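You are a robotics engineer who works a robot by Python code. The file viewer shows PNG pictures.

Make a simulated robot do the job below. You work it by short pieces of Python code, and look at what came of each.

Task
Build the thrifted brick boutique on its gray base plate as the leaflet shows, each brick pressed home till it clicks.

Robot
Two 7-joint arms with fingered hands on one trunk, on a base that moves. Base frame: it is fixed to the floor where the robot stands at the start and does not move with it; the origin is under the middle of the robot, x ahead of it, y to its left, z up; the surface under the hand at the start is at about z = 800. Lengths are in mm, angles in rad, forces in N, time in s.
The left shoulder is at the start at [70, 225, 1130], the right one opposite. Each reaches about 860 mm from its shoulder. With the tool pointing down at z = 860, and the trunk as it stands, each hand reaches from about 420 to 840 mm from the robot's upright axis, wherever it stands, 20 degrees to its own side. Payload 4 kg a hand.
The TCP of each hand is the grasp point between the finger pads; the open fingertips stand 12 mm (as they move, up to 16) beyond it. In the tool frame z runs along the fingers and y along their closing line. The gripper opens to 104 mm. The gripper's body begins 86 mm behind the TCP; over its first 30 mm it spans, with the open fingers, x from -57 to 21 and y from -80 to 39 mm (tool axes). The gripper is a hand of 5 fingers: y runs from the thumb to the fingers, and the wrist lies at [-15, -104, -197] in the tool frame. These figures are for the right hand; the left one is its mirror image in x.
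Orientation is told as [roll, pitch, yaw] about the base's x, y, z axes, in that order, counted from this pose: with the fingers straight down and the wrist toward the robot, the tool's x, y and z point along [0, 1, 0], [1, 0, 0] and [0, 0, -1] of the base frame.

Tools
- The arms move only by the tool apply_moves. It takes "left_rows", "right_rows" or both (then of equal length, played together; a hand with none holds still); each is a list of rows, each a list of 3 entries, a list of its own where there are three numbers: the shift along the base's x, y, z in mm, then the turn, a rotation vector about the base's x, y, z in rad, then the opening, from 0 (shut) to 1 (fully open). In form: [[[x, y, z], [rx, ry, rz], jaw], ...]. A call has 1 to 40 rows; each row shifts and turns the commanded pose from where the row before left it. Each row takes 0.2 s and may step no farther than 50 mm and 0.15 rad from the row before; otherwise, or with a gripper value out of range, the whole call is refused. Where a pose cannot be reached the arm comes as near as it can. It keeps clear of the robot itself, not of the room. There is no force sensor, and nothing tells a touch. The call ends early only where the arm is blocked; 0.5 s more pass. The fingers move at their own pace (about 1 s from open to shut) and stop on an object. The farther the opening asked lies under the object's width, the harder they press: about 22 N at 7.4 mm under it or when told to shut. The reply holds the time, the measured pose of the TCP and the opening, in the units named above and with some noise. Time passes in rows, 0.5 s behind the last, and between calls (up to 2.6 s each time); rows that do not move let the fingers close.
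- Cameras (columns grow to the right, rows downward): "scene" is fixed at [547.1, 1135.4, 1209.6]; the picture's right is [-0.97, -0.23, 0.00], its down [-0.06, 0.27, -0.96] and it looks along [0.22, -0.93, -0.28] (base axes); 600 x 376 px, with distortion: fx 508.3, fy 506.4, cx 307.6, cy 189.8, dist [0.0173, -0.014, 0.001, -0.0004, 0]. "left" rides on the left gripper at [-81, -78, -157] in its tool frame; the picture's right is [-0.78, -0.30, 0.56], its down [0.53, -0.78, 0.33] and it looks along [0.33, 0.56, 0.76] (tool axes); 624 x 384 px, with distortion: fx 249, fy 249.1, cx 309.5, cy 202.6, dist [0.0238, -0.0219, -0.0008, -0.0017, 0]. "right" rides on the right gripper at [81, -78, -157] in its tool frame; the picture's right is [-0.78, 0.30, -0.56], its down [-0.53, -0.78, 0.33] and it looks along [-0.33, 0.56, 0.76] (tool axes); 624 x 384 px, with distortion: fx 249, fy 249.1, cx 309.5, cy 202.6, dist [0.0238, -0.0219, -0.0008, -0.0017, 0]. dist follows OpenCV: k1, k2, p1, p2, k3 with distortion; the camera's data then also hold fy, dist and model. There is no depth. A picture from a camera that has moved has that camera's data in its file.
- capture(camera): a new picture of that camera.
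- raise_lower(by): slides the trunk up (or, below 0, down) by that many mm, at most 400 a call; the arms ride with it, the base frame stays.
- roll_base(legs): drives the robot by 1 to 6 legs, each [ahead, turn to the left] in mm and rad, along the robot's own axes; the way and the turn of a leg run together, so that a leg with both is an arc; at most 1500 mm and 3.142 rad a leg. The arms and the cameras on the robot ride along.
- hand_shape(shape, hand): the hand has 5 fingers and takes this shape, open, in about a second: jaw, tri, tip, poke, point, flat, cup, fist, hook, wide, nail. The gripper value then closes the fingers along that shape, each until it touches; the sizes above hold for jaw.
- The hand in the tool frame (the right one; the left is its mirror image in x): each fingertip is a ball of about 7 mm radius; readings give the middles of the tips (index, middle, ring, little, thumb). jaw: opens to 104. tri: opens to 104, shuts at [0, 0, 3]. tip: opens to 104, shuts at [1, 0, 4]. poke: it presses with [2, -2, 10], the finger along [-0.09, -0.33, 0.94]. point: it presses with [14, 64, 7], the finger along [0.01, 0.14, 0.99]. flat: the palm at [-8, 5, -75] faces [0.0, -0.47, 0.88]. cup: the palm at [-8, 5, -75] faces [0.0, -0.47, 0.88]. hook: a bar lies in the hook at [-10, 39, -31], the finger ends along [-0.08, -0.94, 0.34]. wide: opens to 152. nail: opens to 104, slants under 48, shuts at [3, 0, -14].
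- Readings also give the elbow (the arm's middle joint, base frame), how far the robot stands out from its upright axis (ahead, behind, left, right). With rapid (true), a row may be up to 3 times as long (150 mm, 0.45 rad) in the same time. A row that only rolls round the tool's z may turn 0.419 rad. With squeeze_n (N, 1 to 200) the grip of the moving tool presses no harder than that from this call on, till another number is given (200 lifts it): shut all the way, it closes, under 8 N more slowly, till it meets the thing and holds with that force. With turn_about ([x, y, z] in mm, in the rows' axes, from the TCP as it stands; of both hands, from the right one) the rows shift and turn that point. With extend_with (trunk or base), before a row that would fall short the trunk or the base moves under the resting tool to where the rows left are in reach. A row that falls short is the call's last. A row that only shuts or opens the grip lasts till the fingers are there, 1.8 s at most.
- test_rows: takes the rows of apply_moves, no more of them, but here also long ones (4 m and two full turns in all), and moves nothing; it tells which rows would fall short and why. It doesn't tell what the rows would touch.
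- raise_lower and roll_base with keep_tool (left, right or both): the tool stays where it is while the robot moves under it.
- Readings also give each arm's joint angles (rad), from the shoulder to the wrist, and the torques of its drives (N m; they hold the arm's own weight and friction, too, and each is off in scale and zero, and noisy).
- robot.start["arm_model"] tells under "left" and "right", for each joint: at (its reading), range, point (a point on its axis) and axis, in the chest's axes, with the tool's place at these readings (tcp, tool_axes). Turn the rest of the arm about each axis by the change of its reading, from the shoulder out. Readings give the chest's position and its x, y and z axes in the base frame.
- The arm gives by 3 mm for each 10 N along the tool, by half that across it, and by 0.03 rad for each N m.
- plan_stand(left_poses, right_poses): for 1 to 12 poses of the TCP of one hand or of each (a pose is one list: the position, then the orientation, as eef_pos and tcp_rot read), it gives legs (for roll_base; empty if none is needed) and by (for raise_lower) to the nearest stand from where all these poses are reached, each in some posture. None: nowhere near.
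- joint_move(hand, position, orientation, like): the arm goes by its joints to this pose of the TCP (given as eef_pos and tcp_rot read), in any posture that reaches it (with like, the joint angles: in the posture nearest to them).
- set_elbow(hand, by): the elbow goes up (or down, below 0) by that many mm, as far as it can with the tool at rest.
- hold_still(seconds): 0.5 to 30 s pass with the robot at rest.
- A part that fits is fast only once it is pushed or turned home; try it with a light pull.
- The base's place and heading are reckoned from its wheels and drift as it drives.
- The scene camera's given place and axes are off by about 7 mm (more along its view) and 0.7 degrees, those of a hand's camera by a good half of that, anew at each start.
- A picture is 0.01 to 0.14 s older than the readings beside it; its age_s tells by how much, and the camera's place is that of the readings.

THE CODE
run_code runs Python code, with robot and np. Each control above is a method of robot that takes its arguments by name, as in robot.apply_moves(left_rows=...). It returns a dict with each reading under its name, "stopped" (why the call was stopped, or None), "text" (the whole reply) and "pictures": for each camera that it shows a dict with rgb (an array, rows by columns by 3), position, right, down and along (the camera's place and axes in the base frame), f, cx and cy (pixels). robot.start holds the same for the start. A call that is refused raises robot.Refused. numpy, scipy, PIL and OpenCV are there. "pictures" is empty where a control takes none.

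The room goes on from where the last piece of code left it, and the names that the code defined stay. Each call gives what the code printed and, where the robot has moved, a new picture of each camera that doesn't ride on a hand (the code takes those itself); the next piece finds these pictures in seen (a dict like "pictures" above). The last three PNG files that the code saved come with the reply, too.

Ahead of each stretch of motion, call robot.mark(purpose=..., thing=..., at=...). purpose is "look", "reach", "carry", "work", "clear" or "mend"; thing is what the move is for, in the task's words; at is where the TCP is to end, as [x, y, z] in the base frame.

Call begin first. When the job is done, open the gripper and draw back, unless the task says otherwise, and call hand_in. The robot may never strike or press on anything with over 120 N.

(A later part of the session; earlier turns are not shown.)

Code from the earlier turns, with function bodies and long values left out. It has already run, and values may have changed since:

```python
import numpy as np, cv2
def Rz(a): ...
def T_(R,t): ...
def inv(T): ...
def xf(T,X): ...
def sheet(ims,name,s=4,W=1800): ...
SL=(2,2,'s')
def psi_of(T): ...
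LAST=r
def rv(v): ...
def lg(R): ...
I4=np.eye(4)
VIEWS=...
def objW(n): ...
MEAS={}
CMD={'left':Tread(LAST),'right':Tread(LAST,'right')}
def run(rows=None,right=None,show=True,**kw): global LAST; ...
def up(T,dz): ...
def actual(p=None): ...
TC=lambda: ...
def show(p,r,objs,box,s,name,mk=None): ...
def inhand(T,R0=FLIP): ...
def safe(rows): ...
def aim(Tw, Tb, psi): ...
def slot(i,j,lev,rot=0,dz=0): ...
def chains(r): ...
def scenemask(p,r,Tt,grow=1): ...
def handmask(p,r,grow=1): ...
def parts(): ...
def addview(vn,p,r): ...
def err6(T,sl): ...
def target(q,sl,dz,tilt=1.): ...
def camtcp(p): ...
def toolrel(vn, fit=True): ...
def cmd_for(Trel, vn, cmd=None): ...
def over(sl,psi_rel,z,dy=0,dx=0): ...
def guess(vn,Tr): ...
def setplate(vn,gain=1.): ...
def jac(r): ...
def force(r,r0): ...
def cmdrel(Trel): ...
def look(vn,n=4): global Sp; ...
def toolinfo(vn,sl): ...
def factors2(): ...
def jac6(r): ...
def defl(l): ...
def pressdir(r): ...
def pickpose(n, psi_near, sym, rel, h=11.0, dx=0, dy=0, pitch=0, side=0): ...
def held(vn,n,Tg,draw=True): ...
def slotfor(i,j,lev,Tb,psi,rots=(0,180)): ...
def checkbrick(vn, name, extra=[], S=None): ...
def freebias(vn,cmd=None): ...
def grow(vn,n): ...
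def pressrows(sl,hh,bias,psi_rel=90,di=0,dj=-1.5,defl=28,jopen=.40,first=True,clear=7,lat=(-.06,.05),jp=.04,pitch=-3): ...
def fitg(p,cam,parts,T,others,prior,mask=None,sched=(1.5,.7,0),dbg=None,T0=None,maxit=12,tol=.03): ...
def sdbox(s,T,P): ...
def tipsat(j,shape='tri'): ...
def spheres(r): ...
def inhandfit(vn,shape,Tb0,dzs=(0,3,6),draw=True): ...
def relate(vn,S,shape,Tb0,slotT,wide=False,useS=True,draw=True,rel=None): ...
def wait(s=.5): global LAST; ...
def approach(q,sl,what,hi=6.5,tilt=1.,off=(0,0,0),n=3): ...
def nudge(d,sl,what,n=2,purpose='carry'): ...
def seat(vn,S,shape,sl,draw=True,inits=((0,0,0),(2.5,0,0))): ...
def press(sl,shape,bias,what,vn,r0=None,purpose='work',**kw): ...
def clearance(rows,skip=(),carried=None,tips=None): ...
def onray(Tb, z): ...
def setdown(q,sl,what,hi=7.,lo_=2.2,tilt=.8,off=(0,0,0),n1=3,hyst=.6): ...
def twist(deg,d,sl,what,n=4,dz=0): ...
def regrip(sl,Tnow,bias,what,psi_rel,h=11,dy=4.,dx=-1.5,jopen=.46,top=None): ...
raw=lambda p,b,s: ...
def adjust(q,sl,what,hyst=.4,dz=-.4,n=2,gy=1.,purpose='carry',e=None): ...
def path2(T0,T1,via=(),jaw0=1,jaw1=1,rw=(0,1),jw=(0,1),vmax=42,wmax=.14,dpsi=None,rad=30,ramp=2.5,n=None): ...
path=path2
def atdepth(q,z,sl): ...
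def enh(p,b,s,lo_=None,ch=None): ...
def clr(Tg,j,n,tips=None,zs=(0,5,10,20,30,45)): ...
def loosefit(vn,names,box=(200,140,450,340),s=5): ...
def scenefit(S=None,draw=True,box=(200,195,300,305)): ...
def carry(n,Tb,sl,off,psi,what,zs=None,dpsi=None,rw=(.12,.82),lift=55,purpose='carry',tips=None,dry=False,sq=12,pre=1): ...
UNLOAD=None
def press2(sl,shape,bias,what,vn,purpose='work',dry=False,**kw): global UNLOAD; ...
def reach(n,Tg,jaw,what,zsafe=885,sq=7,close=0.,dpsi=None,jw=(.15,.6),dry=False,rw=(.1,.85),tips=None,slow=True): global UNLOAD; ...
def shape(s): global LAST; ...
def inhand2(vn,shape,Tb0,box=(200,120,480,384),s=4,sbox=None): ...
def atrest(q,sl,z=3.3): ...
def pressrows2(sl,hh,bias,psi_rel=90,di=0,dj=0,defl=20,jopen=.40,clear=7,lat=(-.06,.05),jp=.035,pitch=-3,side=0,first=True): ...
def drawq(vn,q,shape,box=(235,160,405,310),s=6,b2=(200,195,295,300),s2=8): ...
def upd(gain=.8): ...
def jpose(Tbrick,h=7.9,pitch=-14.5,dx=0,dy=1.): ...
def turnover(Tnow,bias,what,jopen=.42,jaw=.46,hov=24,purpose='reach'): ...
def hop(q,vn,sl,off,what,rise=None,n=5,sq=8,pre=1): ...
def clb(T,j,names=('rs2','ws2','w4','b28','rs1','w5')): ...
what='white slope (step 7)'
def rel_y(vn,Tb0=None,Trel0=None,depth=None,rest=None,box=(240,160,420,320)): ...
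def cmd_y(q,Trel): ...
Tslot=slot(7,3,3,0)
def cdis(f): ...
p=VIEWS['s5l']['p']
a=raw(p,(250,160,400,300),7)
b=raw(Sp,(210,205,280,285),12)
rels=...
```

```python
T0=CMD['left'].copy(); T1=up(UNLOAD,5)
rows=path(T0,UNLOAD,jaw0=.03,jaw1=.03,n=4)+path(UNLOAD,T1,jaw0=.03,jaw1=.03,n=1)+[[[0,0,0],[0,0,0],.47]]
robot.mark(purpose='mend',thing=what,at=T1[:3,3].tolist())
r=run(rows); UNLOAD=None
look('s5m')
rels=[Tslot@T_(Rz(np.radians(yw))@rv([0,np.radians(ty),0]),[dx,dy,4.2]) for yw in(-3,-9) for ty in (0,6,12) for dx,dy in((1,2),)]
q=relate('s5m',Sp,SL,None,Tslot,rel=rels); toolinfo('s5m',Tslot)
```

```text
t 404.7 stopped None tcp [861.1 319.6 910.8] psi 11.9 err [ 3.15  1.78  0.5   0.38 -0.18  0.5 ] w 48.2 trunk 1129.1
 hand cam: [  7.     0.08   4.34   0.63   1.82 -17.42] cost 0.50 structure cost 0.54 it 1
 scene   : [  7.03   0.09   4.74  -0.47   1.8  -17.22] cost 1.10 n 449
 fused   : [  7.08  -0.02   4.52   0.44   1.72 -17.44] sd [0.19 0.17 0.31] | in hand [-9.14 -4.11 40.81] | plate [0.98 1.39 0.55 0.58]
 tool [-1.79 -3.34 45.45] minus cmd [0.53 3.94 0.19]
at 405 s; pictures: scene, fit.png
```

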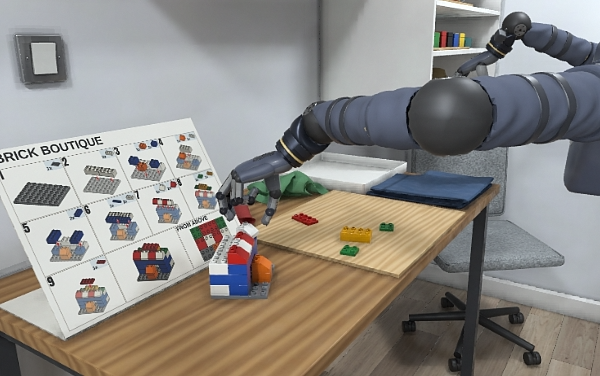

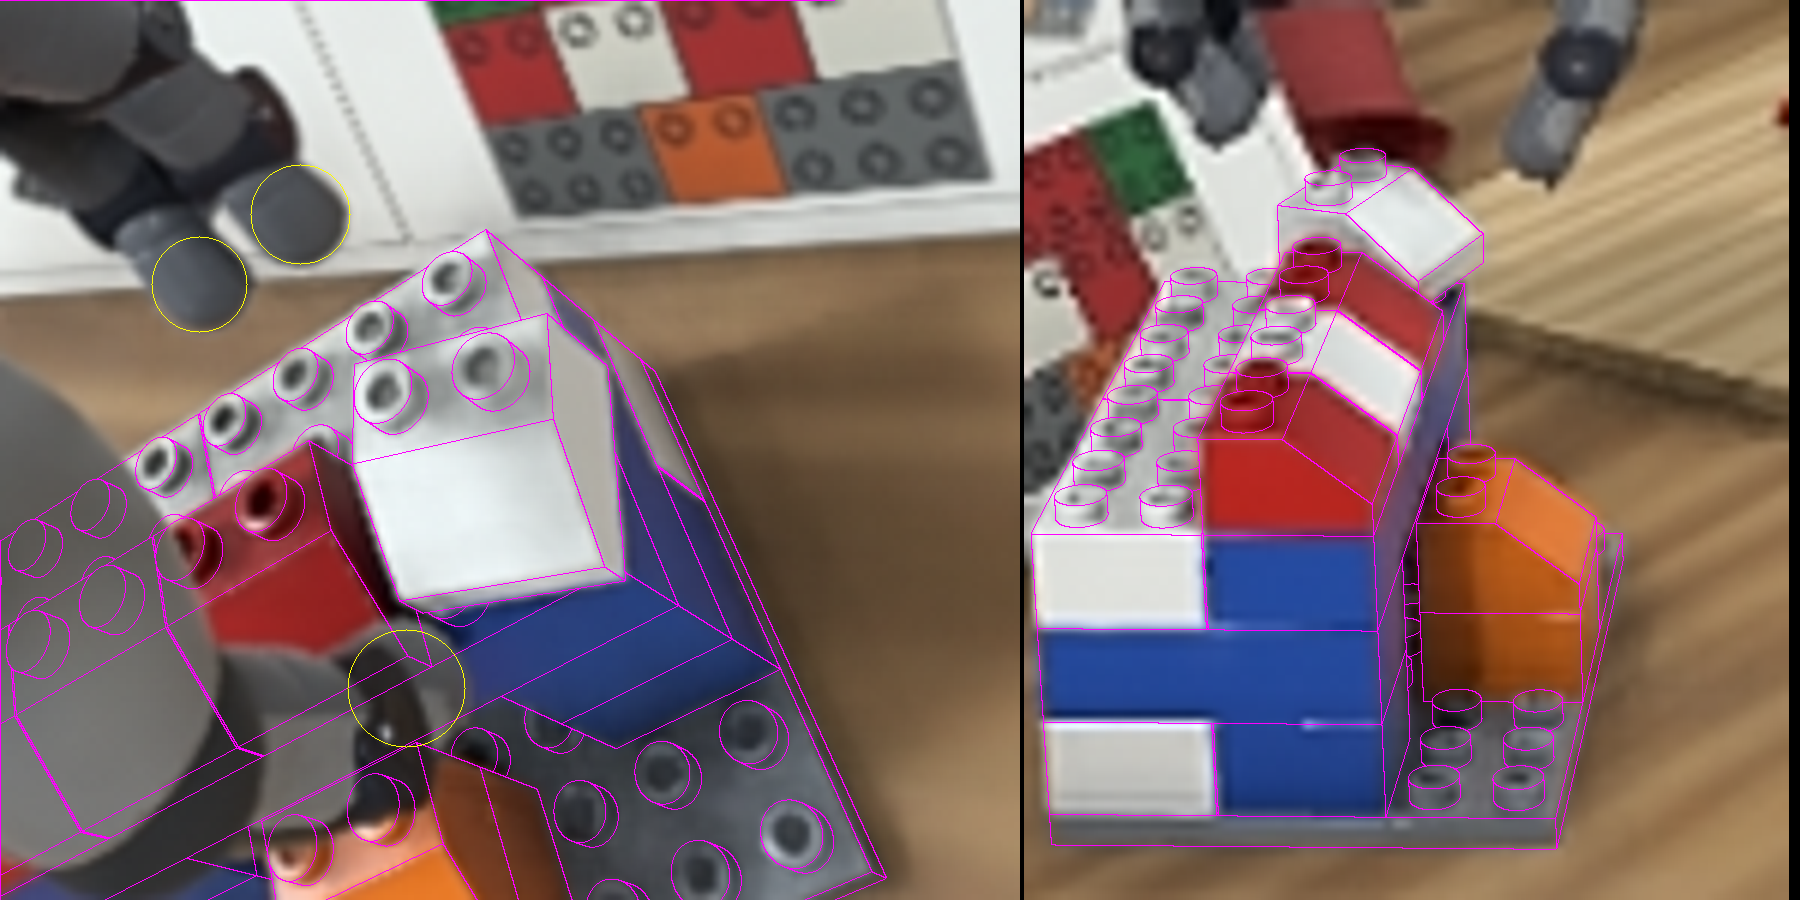

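```python
cdis(jpose);cdis(cmd_for);cdis(clb);cdis(hop);cdis(target);cdis(toolinfo)
qb=atrest(q,Tslot,4.4)
Tbr=Tslot@T_(Rz(np.radians(-17.4)),[7.05,0.03,4.4])
Tj=jpose(Tbr)
print((inv(Tbr)@Tj).round(2))
```

```text
jpose (Tbrick, h=7.9, pitch=-14.5, dx=0, dy=1.0)
objW 'base' (1) Tbrick @ T_ Rz np pi 2 / (1) R00 @ rv np radians pitch (1) 0 0 L3 (1) @ 0 0 h L3 (2) @ T_ I4 None 3 None 3 [] dx, dy -3.4 L3 (2) @ RET
cmd_for (Trel, vn, cmd=None)
cmd ?NOT_NONE CMD 'left' [] cmd =>cmd; objW 'base' (1) =>Wb, Wb; toolrel vn (1) @ =>Tt, Wb; Trel @ =>Tn;
T_ Tn None 3 None 3 [] Tt None 3 None 3 [] T @ cmd None 3 None 3 [] @ cmd None 3 3 [] Tn None 3 3 [] + Tt None 3 3 [] - (2) RET
clb (T, j, names=('rs2', 'ws2', 'w4', 'b28', 'rs1', 'w5'))
spheres tipsat j (1) (1) =>P, R; xf T, P (2) =>P, P; None None None 2 [] LU @ =>u, P; None None None 2 [] LV @ =>v; np hypot np maximum 777 0.584 P None None 2 [] 801 - * + u - 0.864 * 0 (2) np maximum 497 v - 0 (2) (2) R - =>dl;
BUILT n s t =>n, s; =>t, n; names ?TRUE n round float sdbox s objW 'base' (1) t @ P (3) R - min (0) (1) 1 (2) =>t; =>s; =>n; 'leaf' round float dl min (0) (1) (1) RET =>t; =>s; =>n;
hop (q, vn, sl, off, what, rise=None, n=5, sq=8, pre=1)
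cmd_for T_ I4 None 3 None 3 [] off (2) sl @ inv q 'Tb' [] (1) @ vn (2) =>T1; CMD 'left' [] None 3 3 [] =>p0; JAW 'left' [] =>j;
Z0 j L1 + L1 pre * path CMD 'left' [] T1 np r_ p0 None 2 T1 (2, 3) [] rise ?TRUE 1 + [] L1 j, j n 8 (0.3, 1) ('n', 'rad', 'rw') (8) + =>rows; safe rows (1)
robot mark 'carry' what, T1 None 3 3 [] BIAS + tolist (0) ('purpose', 'thing', 'at') (3) run rows, sq ('squeeze_n',) (2) =>r; print r 'left_fingertips' [] (1) r RET
target (q, sl, dz, tilt=1.0)
objW 'base' (1) =>Wb, Wb; q 'T' [] @ =>cur; inv sl (1) q 'T' [] @ =>D; lg D None 3 None 3 [] (1) =>w;
Wb, sl @ T_ rv w 0 [] 1 tilt - * w 1 [] 1 tilt - * 0 L3 (1) 0 0 dz L3 (2) @ =>new, cur; inv q 'Tb' [] (1) @ =>Tt, new; inv q 'Tb' [] (1) @ =>Tn;
T_ Tn None 3 None 3 [] Tt None 3 None 3 [] T @ CMD 'left' [] None 3 None 3 [] @ CMD 'left' [] None 3 3 [] Tn None 3 3 [] + Tt None 3 3 [] - (2) RET
toolinfo (vn, sl)
print ' tool' toolrel vn (1) None 3 3 [] sl None 3 3 [] - 'minus cmd' objW 'base' (1) toolrel vn (1) @ None 3 3 [] CMD 'left' [] None 3 3 [] - (4)
 at rest height [  7.04   0.04   4.4    0.44   1.72 -17.44] in hand [-9.09 -4.06 40.93]
[[ -0.2    0.95   0.25 678.04]
 [  0.98   0.19   0.05 541.25]
 [  0.     0.25  -0.97 812.84]
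 [  0.     0.     0.     1.  ]]
at 405 s; pictures: none, as the robot has not moved
```

```python
Tj=jpose(Tbr,h=7.6,pitch=-14.5,dx=-0.8,dy=1.0)
Trel=inv(objW('base'))@Tj
tp=np.array([[-8.6,18.5,3.5],[9.3,19.6,5.1],[0.9,-23.6,2.5]])
print('tips brick',xf(inv(Tbr)@Trel,tp).round(1).tolist())
print('tips slot',xf(inv(Tslot)@Trel,tp).round(1).tolist())
print('open tips slot',xf(inv(Tslot)@Trel,np.array(LAST['left_fingertips'])[[0,1,4]]).round(1).tolist())
print(clb(Tj,.47),clb(Tj,.27))
Tc=cmd_for(Trel,'s5m'); print(Tc.round(2),psi_of(Tc))
```

```text
tips brick [[9.4, 18.9, 12.4], [-8.5, 20.4, 11.1], [-0.1, -22.1, 2.8]]
tips slot [[21.7, 15.3, 16.8], [5.0, 22.0, 15.5], [0.3, -21.0, 7.2]]
open tips slot [[25.9, 26.9, 20.1], [8.0, 32.8, 19.5], [-1.0, -29.1, 4.0]]
{'w5': 46.5, 'w4': 8.6, 'b28': 5.7, 'ws2': 28.0, 'rs1': 51.0, 'rs2': 12.7, 'leaf': 66} {'w5': 46.5, 'w4': 6.0, 'b28': -2.7, 'ws2': 28.0, 'rs1': 51.0, 'rs2': 9.8, 'leaf': 74}
[[  0.1    0.97   0.24 863.03]
 [  0.99  -0.1   -0.03 309.02]
 [ -0.01   0.24  -0.97 880.39]
 [  0.     0.     0.     1.  ]] -5.760873373972055
at 405 s; pictures: none, as the robot has not moved
```

```python
Tc1=Tc.copy(); Tc1[2,3]-=0.6
p0=CMD['left'][:3,3]
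Th=Tc1.copy(); Th[2,3]=p0[2]-8
rows=path(CMD['left'],Th,jaw0=.47,jaw1=.47,n=3)+path(Th,Tc1,jaw0=.47,jaw1=.43,n=3)
safe(rows)
robot.mark(purpose='mend',thing=what,at=Tc1[:3,3].tolist())
r=run(rows,squeeze_n=7)
look('s5n')
q=relate('s5n',Sp,SL,None,Tslot,rel=[Tbr]); toolinfo('s5n',Tslot)
Tt=toolrel('s5n')
print('closed tips in brick',xf(inv(Tbr)@Tt,tp).round(1).tolist())
```

```text
t 406.5 stopped None tcp [865.3 310.8 881.2] psi -5.6 err [ 2.27  1.78  1.41  0.45 -0.05  0.26] w 43.5 trunk 1129.1
 hand cam: [  6.99  -0.06   3.4   -3.33   1.06 -15.73] cost 0.42 structure cost 0.34 it 1
 scene   : [  7.06  -0.56   4.7   -2.32   0.94 -16.15] cost 0.89 n 332
 fused   : [  7.27  -0.82   4.26  -3.26   1.02 -15.79] sd [0.19 0.28 0.28] | in hand [ 2.26 -2.83 10.97] | plate [-0.15  2.49 -0.79  0.42]
 tool [ 9.51 -1.48 15.57] minus cmd [-0.5   2.03  0.82]
closed tips in brick [[11.4, 18.1, 12.3], [-6.5, 19.5, 11.1], [1.8, -23.0, 2.9]]
at 407 s; pictures: scene, fit.png
```

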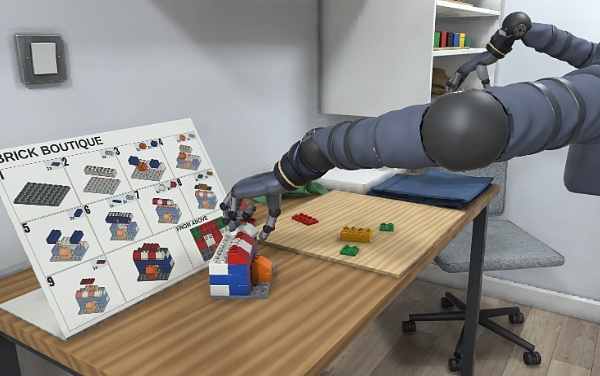

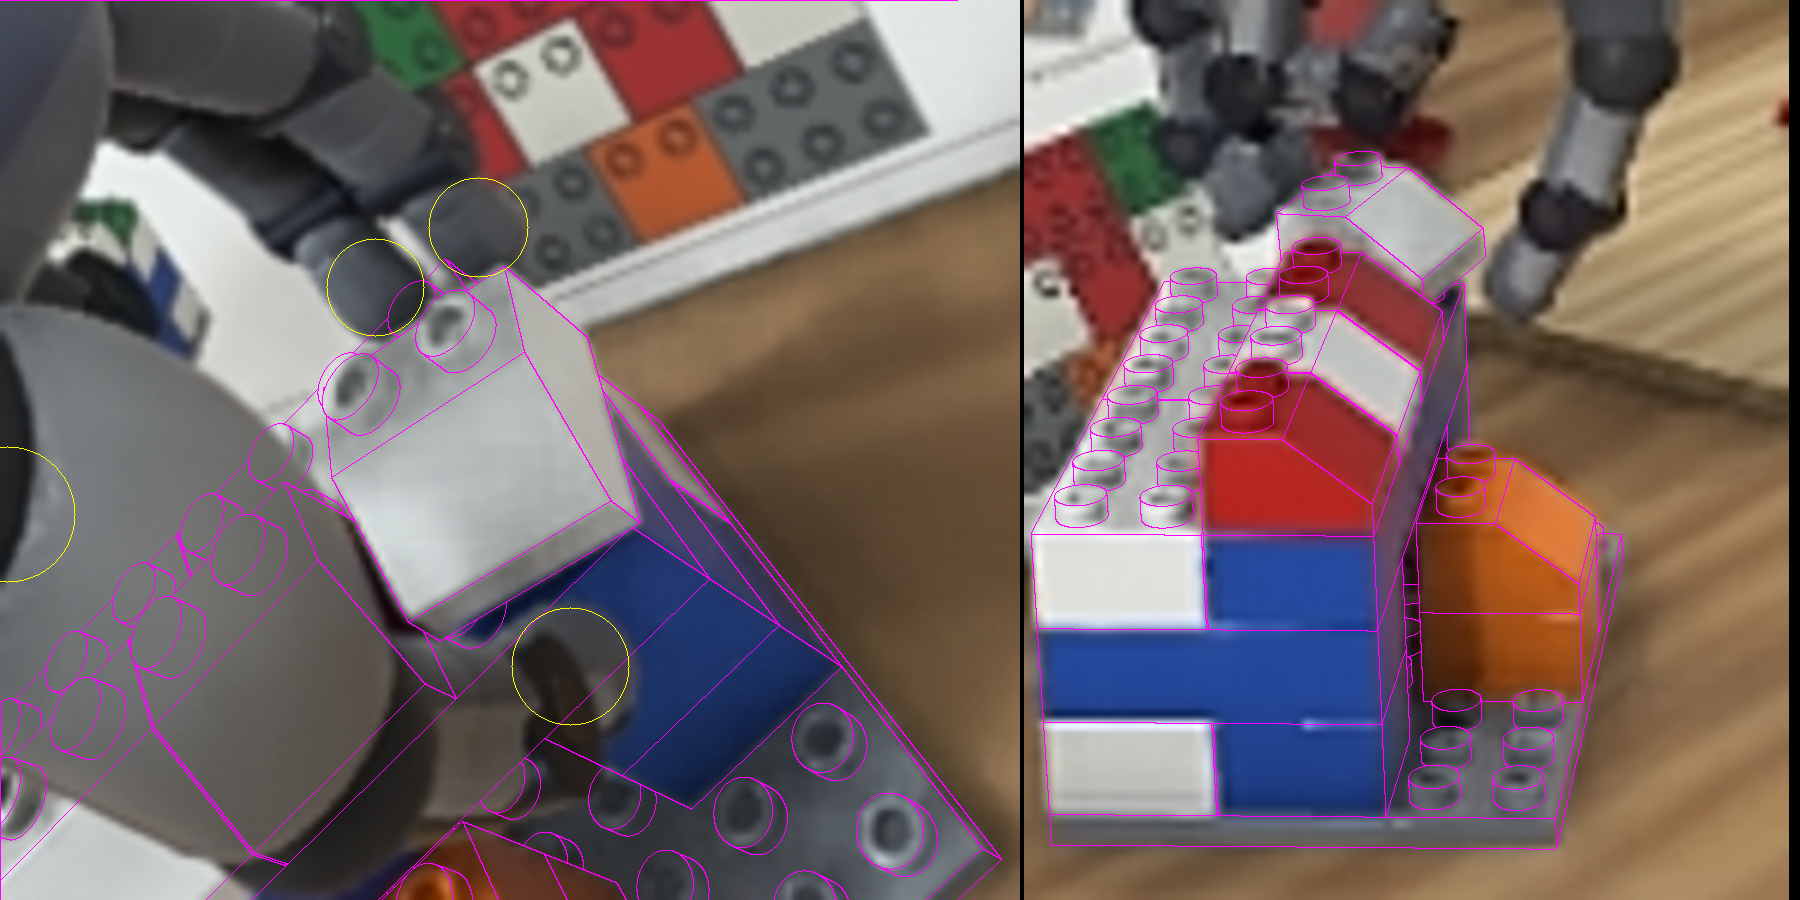

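```python
def restfit(vn,shape,T0,sl,zs=(4.4,3.3),show_=True):
    v=VIEWS[vn];p=v['p'];mk=v['mask'];Cs=MEAS[vn]['base']['T'] if isinstance(MEAS[vn],dict) and 'base' in MEAS[vn] else MEAS[(vn,'base')]['T']
    st=[(s,Cs@t) for s,t in parts()]
    out=[]
    for z in zs:
        D=inv(sl)@T0; yw=np.arctan2(D[1,0],D[0,0])
        t=Cs@sl@T_(Rz(yw),[D[0,3],D[1,3],z])
        m=fitg(p,'left',[(shape,I4)],t,st,[3,3,.01,.0002,.0002,.05],mk,(0.6,0))
        D=inv(sl)@inv(Cs)@m['T']; e=np.r_[D[:3,3],np.degrees(lg(D[:3,:3]))]
        print(vn,'z',z,e.round(2),'cost %.3f'%m['cost'],m['n']); out.append((sl@D,m['cost']))
    return out
print(type(MEAS), [k for k in MEAS][-4:])
try:
    restfit('s5m',SL,Tbr,Tslot);restfit('s5n',SL,Tbr,Tslot);restfit('s5k',SL,Tslot,Tslot)
except Exception as ex_: 
    import traceback; traceback.print_exc()
```

```text
<class 'dict'> [('s5k', 'base'), ('s5l', 'base'), ('s5m', 'base'), ('s5n', 'base')]
Traceback (most recent call last):
  File "code191", line 14, in <module>
    restfit('s5m',SL,Tbr,Tslot);restfit('s5n',SL,Tbr,Tslot);restfit('s5k',SL,Tslot,Tslot)
    ~~~~~~~^^^^^^^^^^^^^^^^^^^^
  File "code191", line 2, in restfit
    v=VIEWS[vn];p=v['p'];mk=v['mask'];Cs=MEAS[vn]['base']['T'] if isinstance(MEAS[vn],dict) and 'base' in MEAS[vn] else MEAS[(vn,'base')]['T']
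                                                                             ~~~~^^^^
KeyError: 's5m'
at 407 s; pictures: none, as the robot has not moved
```

```python
def restfit(vn,shape,T0,sl,zs=(4.4,3.3)):
    v=VIEWS[vn];p=v['p'];mk=v['mask'];Cs=MEAS[(vn,'base')]['T']
    st=[(s,Cs@t) for s,t in parts()]
    out=[]
    for z in zs:
        D=inv(sl)@T0; yw=np.arctan2(D[1,0],D[0,0])
        t=Cs@sl@T_(Rz(yw),[D[0,3],D[1,3],z])
        m=fitg(p,'left',[(shape,I4)],t,st,[3,3,.01,.0002,.0002,.05],mk,(0.6,0))
        D=inv(sl)@inv(Cs)@m['T']; e=np.r_[D[:3,3],np.degrees(lg(D[:3,:3]))]
        print(vn,'z',z,e.round(2),'cost %.3f'%m['cost'],m['n']); out.append((sl@D,m['cost']))
    return out
restfit('s5m',SL,Tbr,Tslot);restfit('s5n',SL,Tbr,Tslot);_=restfit('s5k',SL,Tslot,Tslot)
```

```text
s5m z 4.4 [  7.29  -0.11   4.4   -0.     0.   -17.74] cost 0.514 2344
s5m z 3.3 [  6.87   0.5    3.3   -0.     0.   -17.62] cost 0.543 2319
s5n z 4.4 [  7.57  -0.11   4.4   -0.     0.   -17.08] cost 0.459 2363
s5n z 3.3 [  7.39   0.76   3.3   -0.    -0.   -17.07] cost 0.434 2348
s5k z 4.4 [ 0.24  0.79  4.4  -0.    0.   -0.72] cost 0.380 2510
s5k z 3.3 [-0.34  1.58  3.3  -0.    0.   -0.58] cost 0.378 2491
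at 407 s; pictures: none, as the robot has not moved
```

```python
Tbr=Tslot@T_(Rz(np.radians(-17.3)),[7.45,-0.1,4.4])
d=(objW('base')@Tbr)[:3,:3]@np.array([-1.9,0.6,-0.2])
robot.mark(purpose='mend',thing=what,at=(CMD['left'][:3,3]+d).tolist())
r=run([[list(d),[0,0,0],.40],[[0,0,0],[0,0,0],0.]],squeeze_n=7)
print(r['left_fingertips'])
look('s5o')
q=relate('s5o',Sp,SL,None,Tslot,rel=[Tbr]); toolinfo('s5o',Tslot)
o=restfit('s5o',SL,q['T'],Tslot,(4.4,))
Tt=toolrel('s5o'); print('tips in brick',xf(inv(o[0][0])@Tt,np.array(r['left_fingertips'])[[0,1,4]]).round(1).tolist())
```

```text
t 407.8 stopped None tcp [865.7 311.6 879.2] psi -5.5 err [ 1.88  0.75 -0.39  0.45 -0.05  0.37] w 30.2 trunk 1129.1
[[-7.7, 20.4, 4.0], [8.7, 21.5, 4.0], [24.8, -6.5, -57.4], [36.9, -7.8, -62.5], [0.0, -23.2, 3.1]]
 hand cam: [  6.48  -1.6    4.4    1.06   1.37 -18.3 ] cost 0.43 structure cost 0.33 it 1
 scene   : [  6.44  -2.2    4.8    0.17   2.51 -18.81] cost 0.78 n 229
 fused   : [  6.59  -2.01   4.81   0.87   1.52 -18.26] sd [0.19 0.28 0.3 ] | in hand [ 0.33 -4.67  9.8 ] | plate [ 1.7   2.55 -0.58  0.45]
 tool [ 7.59 -0.12 15.46] minus cmd [-0.33  2.36  0.91]
s5o z 4.4 [  6.59  -1.98   4.4    0.     0.   -18.41] cost 0.438 1932
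tips in brick [[7.7, 23.0, 12.2], [-8.7, 23.7, 12.6], [0.7, -19.6, 2.3]]
at 408 s; pictures: scene, fit.png
```

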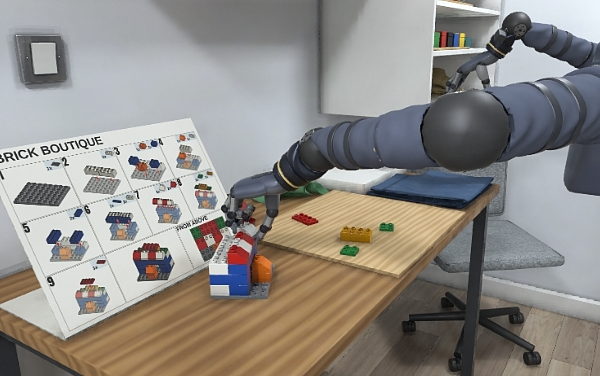

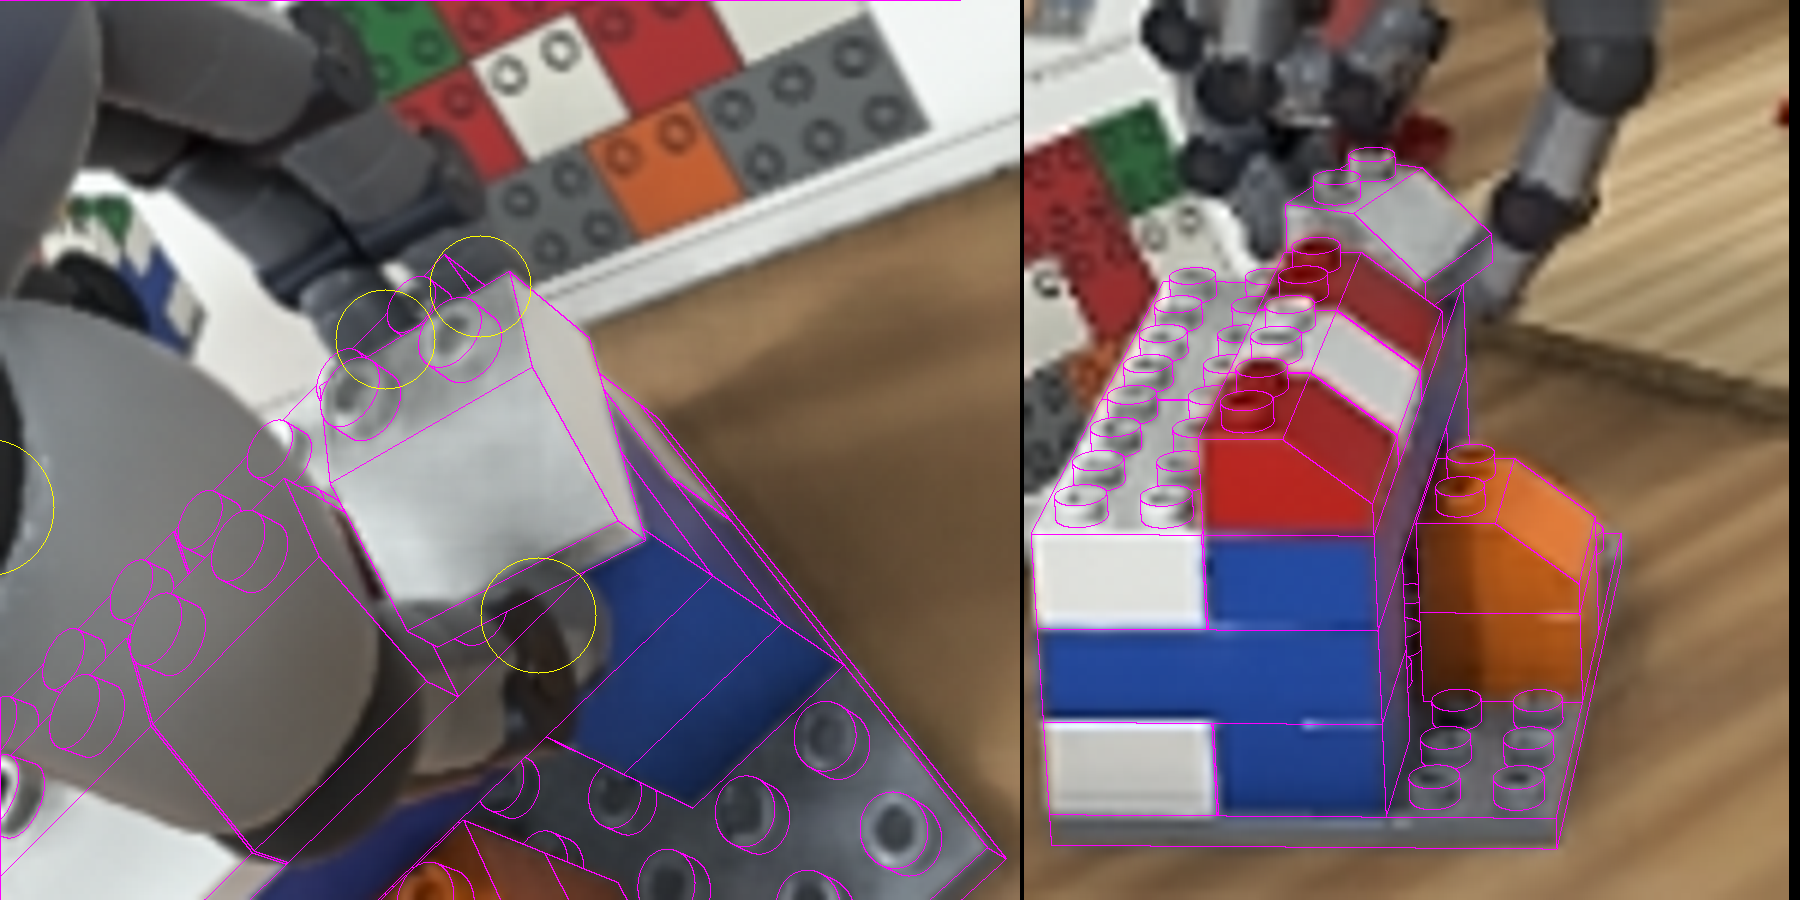

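```python
qq=dict(T=o[0][0],Tb=inv(Tt)@o[0][0])
T1=target(qq,T_(I4[:3,:3],[0.9,0,0])@Tslot,7.0,1.0)
Tu=up(CMD['left'],3.2)
rows=path(CMD['left'],Tu,jaw0=0,jaw1=0,n=1)+path(Tu,T1,jaw0=0,jaw1=0,n=4)
safe(rows)
robot.mark(purpose='mend',thing=what,at=T1[:3,3].tolist())
r=run(rows,squeeze_n=8); print(r['left_fingertips'])
look('s5p')
q=relate('s5p',Sp,SL,qq['Tb'],Tslot); toolinfo('s5p',Tslot)
D=inv(Tslot)@toolrel('s5p')@qq['Tb']; print('by Tb',D[:3,3].round(2),np.degrees(lg(D[:3,:3])).round(2))
```

```text
t 409.2 stopped None tcp [867.5 318.2 882.8] psi 12.9 err [2.77 0.71 0.61 0.1  0.07 0.32] w 27.5 trunk 1133.9
[[-9.0, 19.8, 4.0], [8.4, 21.5, 4.6], [25.1, -5.0, -64.8], [36.9, -5.8, -69.6], [0.4, -21.7, 2.1]]
 hand cam: [ 0.98  0.54  6.79 -0.41  0.37  0.82] cost 0.38 structure cost 0.35 it 1
 scene   : [ 0.97 -0.26  6.19  0.39  0.39  0.69] cost 1.01 n 223
 fused   : [ 1.01  0.5   6.84 -0.26  0.38  0.79] sd [0.2  0.3  0.33] | in hand [ 0.2  -4.14 10.01] | plate [1.12 1.47 0.54 0.45]
 tool [ 1.17  2.05 17.57] minus cmd [-0.39  2.44  0.41]
by Tb [ 0.9  -0.04  6.51] [-0.02 -0.46 -0.11]
at 409 s; pictures: scene, fit.png
```

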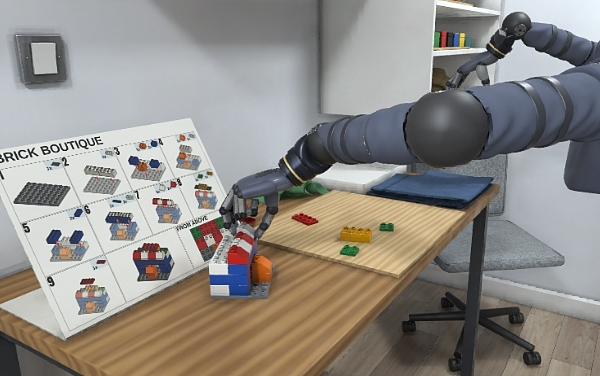

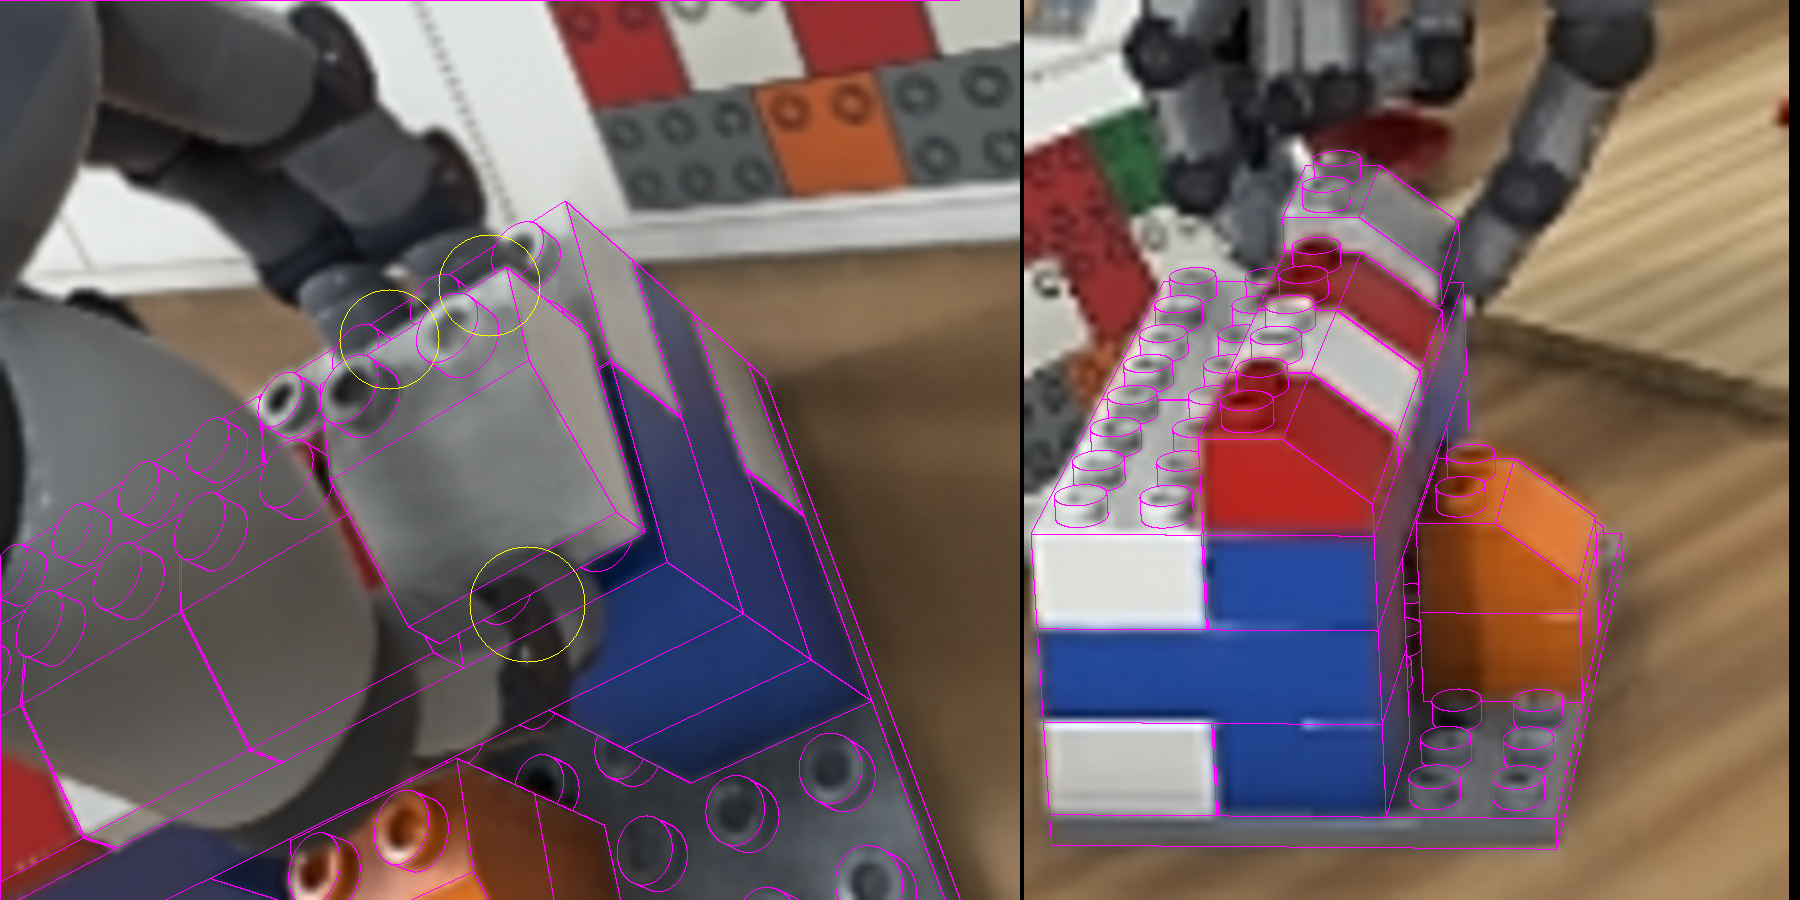

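```python
adjust(q,Tslot,what,hyst=.15,dz=-4.3,n=3,purpose='mend',e=np.array([.85,.3,6.7,0,0,.4]))
look('s5q')
q=relate('s5q',Sp,SL,q['Tb'],Tslot); toolinfo('s5q',Tslot)
D=inv(Tslot)@toolrel('s5q')@qq['Tb']; print('by Tb',D[:3,3].round(2),np.degrees(lg(D[:3,:3])).round(2))
o=restfit('s5q',SL,q['T'],Tslot); print(LAST['left_fingertips'])
```

```text
t 410.1 stopped None tcp [867.2 320.7 879.2] psi 12.8 err [ 2.96  2.33  1.31  0.13 -0.04  0.61] w 27.4 trunk 1133.9
 hand cam: [ 0.53  2.06  4.7   1.2  -1.25  0.02] cost 0.38 structure cost 0.35 it 1
 scene   : [ 0.56  2.79  5.36  1.25 -0.93  0.31] cost 0.95 n 208
 fused   : [ 0.57  2.05  4.78  1.24 -1.19  0.01] sd [0.23 0.33 0.36] | in hand [-0.3  -3.28  9.86] | plate [0.5  1.06 0.01 0.5 ]
 tool [ 0.25  2.78 15.15] minus cmd [0.64 2.6  2.29]
by Tb [-0.04  0.71  4.08] [ 0.01 -0.36 -0.18]
s5q z 4.4 [ 0.21  2.03  4.4   0.   -0.    0.65] cost 0.385 1877
s5q z 3.3 [-0.3   2.94  3.3   0.   -0.    0.52] cost 0.403 1869
[[-8.2, 21.6, 4.8], [8.4, 21.5, 4.6], [25.1, -5.0, -64.8], [36.9, -5.8, -69.6], [-0.5, -21.4, 3.1]]
at 410 s; pictures: scene, fit.png
```

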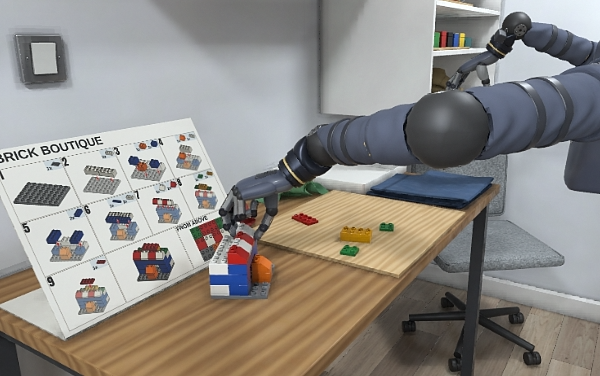

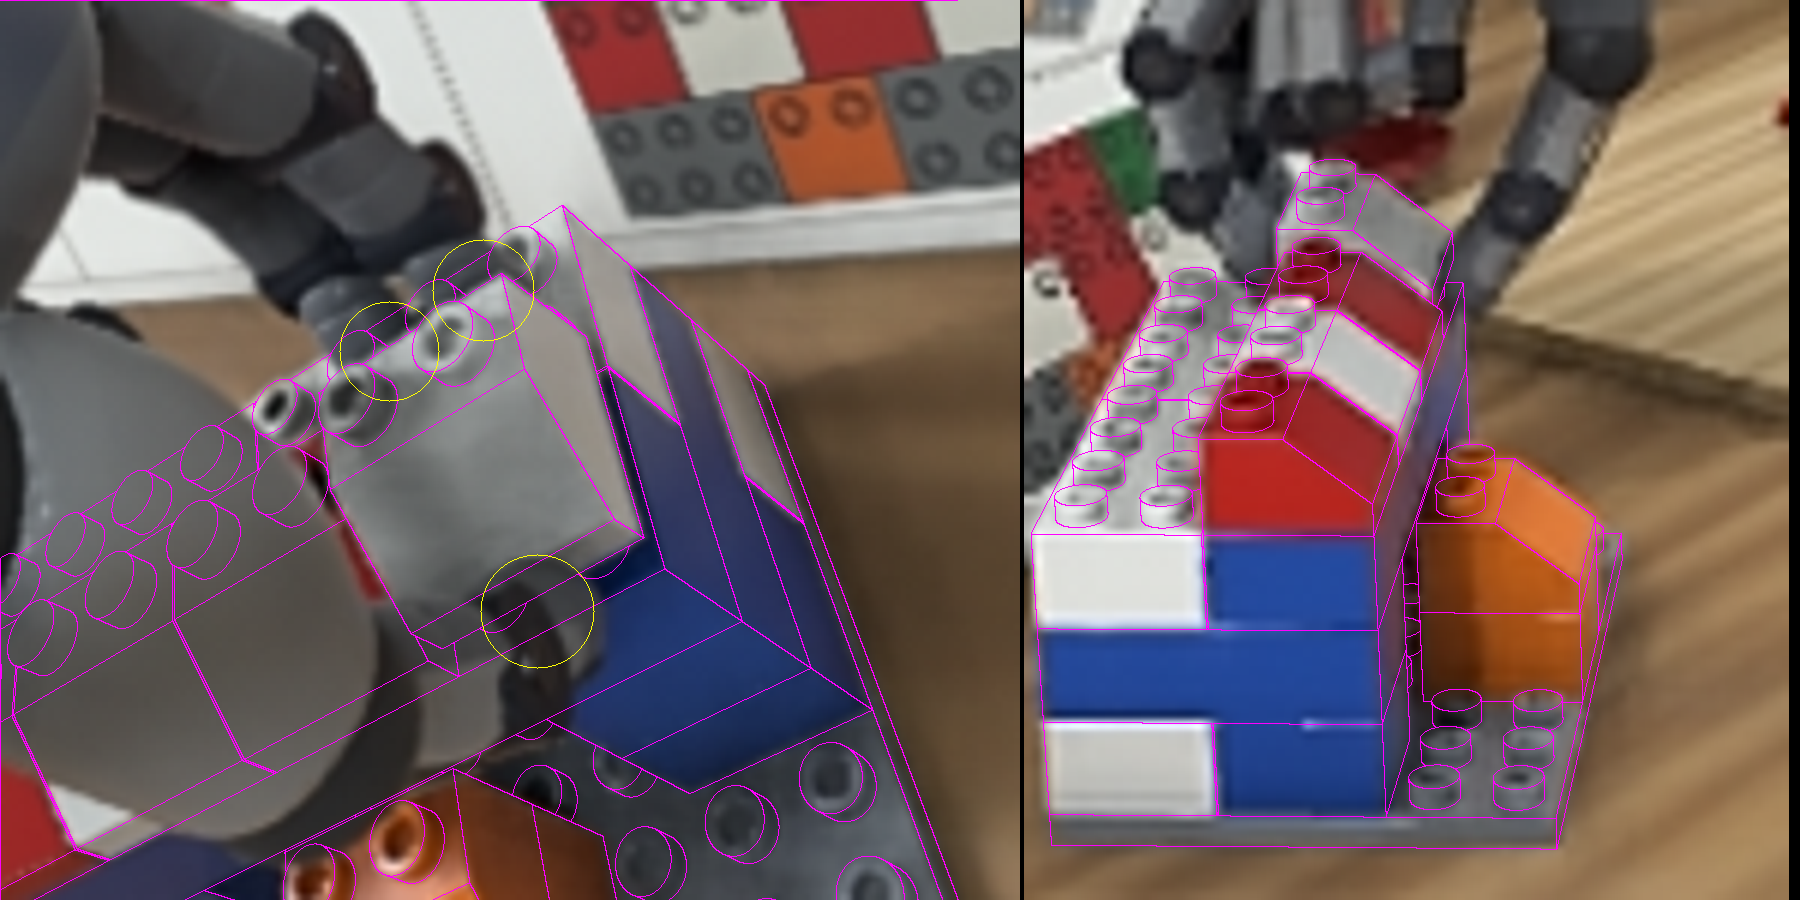

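```python
adjust(q,Tslot,what,hyst=.3,dz=0.0,n=2,purpose='mend',e=np.array([.2,2.05,4.4,0,0,.3]))
look('s5r')
q=relate('s5r',Sp,SL,q['Tb'],Tslot); toolinfo('s5r',Tslot)
o=restfit('s5r',SL,q['T'],Tslot); print(LAST['left_fingertips'])
```

```text
t 411.0 stopped None tcp [864.9 320.2 879.2] psi 12.6 err [ 2.99  2.1   1.31 -0.02 -0.13  0.64] w 27.5 trunk 1133.9
 hand cam: [ 0.34 -0.31  4.99 -0.43 -1.15  0.7 ] cost 0.38 structure cost 0.36 it 1
 scene   : [ 0.34  0.63  5.56  0.38 -0.32  0.77] cost 1.06 n 217
 fused   : [ 0.39 -0.37  5.11 -0.35 -1.04  0.69] sd [0.24 0.36 0.38] | in hand [-0.71 -3.39  8.81] | plate [ 1.45  0.1  -0.34  0.46]
 tool [-0.35  0.7  14.49] minus cmd [0.82 3.05 1.64]
s5r z 4.4 [-0.1   0.38  4.4   0.   -0.    0.5 ] cost 0.420 1880
s5r z 3.3 [-0.61  1.21  3.3   0.    0.    0.45] cost 0.446 1873
[[-8.2, 21.6, 4.8], [8.4, 21.5, 4.6], [25.1, -5.0, -64.8], [36.9, -5.8, -69.6], [-0.5, -21.4, 3.1]]
at 411 s; pictures: scene, fit.png
```

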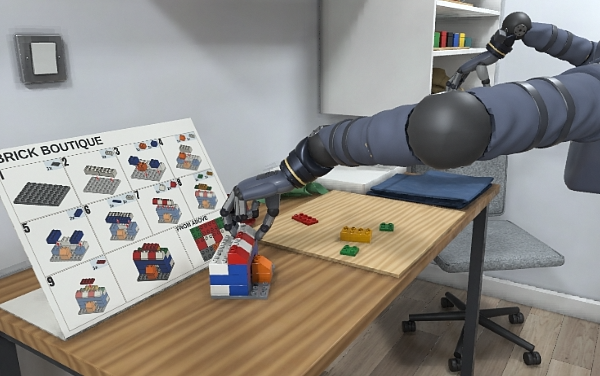

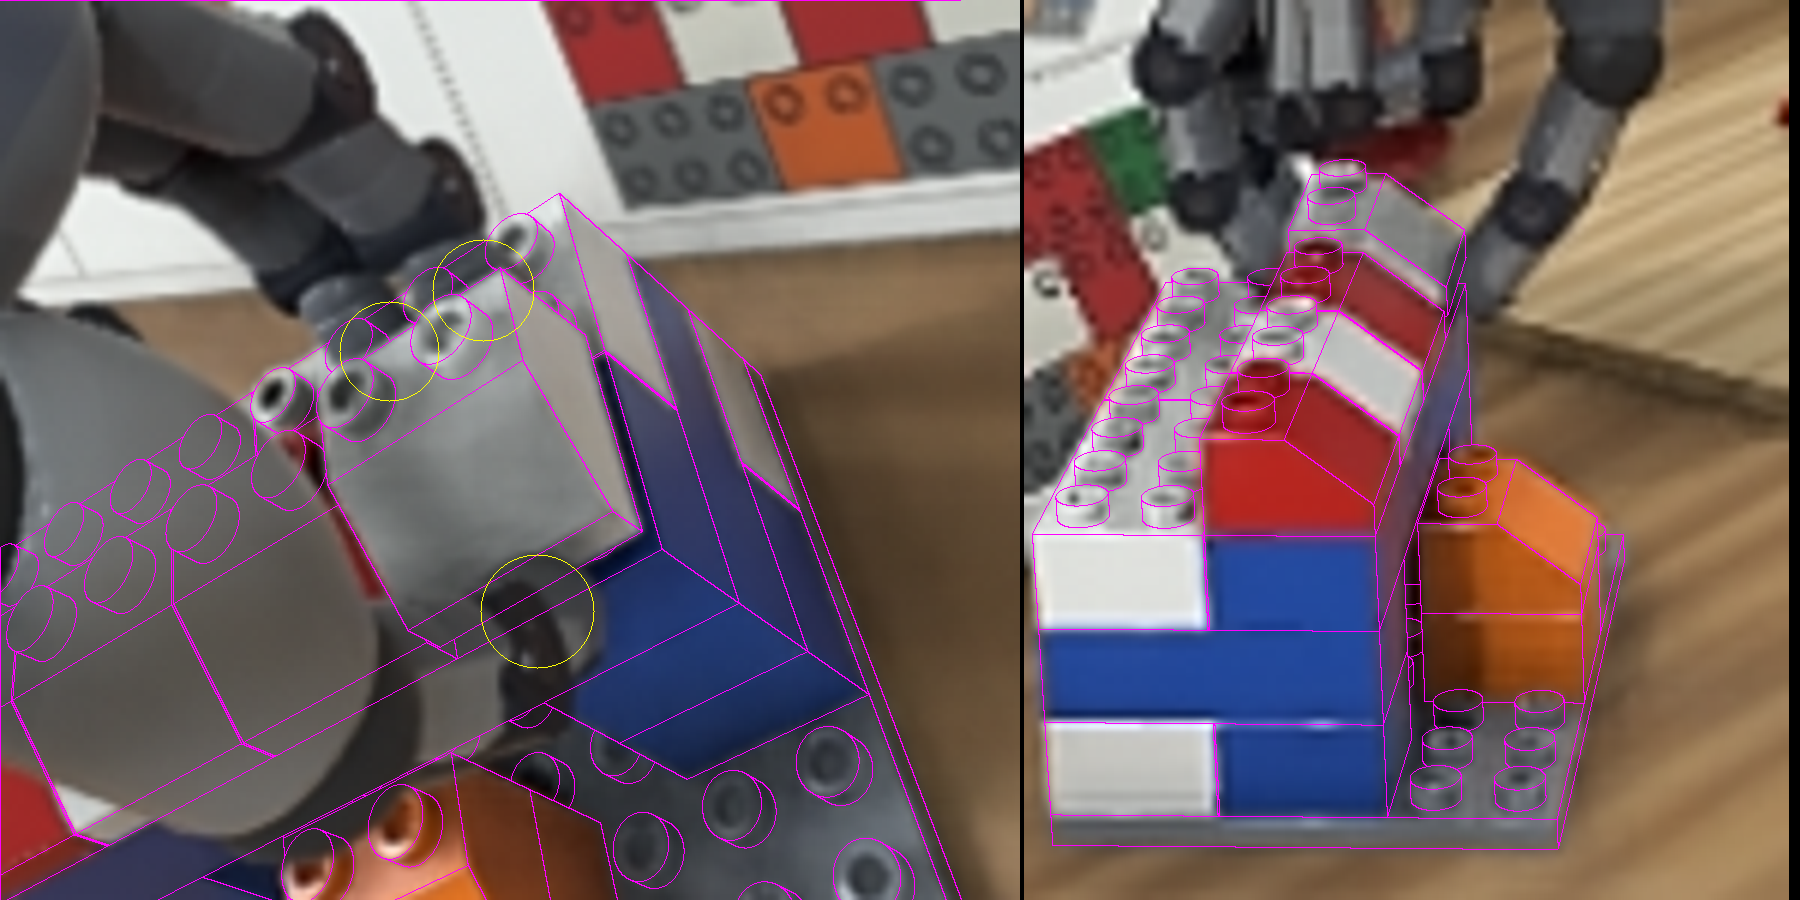

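```python
adjust(q,Tslot,what,hyst=.0,dz=-1.5,n=2,purpose='mend',e=np.array([.1,.3,4.4,0,0,.2]))
look('s5s')
q=relate('s5s',Sp,SL,q['Tb'],Tslot); toolinfo('s5s',Tslot)
o=restfit('s5s',SL,q['T'],Tslot); print(LAST['left_fingertips'])
```

```text
t 411.9 stopped None tcp [864.6 320.2 877.5] psi 12.5 err [ 3.01  2.07  1.11 -0.02 -0.13  0.72] w 27.5 trunk 1133.9
 hand cam: [ 0.66 -1.43  3.66 -0.95 -0.81  1.01] cost 0.40 structure cost 0.37 it 1
 scene   : [ 0.55  1.07  4.08 -2.01 -0.6   0.92] cost 1.12 n 211
 fused   : [ 0.3  -0.87  3.04 -0.98 -0.74  0.98] sd [0.25 0.39 0.41] | in hand [-0.33 -3.25  9.83] | plate [0.3  1.53 0.28 0.25]
 tool [-0.05 -0.2  13.37] minus cmd [0.31 2.54 2.02]
s5s z 4.4 [ 0.91 -1.6   4.4  -0.   -0.    0.67] cost 0.437 1904
s5s z 3.3 [ 0.34 -0.9   3.3   0.   -0.    0.93] cost 0.396 1887
[[-8.2, 21.6, 4.8], [8.4, 21.5, 4.6], [25.1, -5.0, -64.8], [36.9, -5.8, -69.6], [-0.5, -21.4, 3.1]]
at 412 s; pictures: scene, fit.png
```

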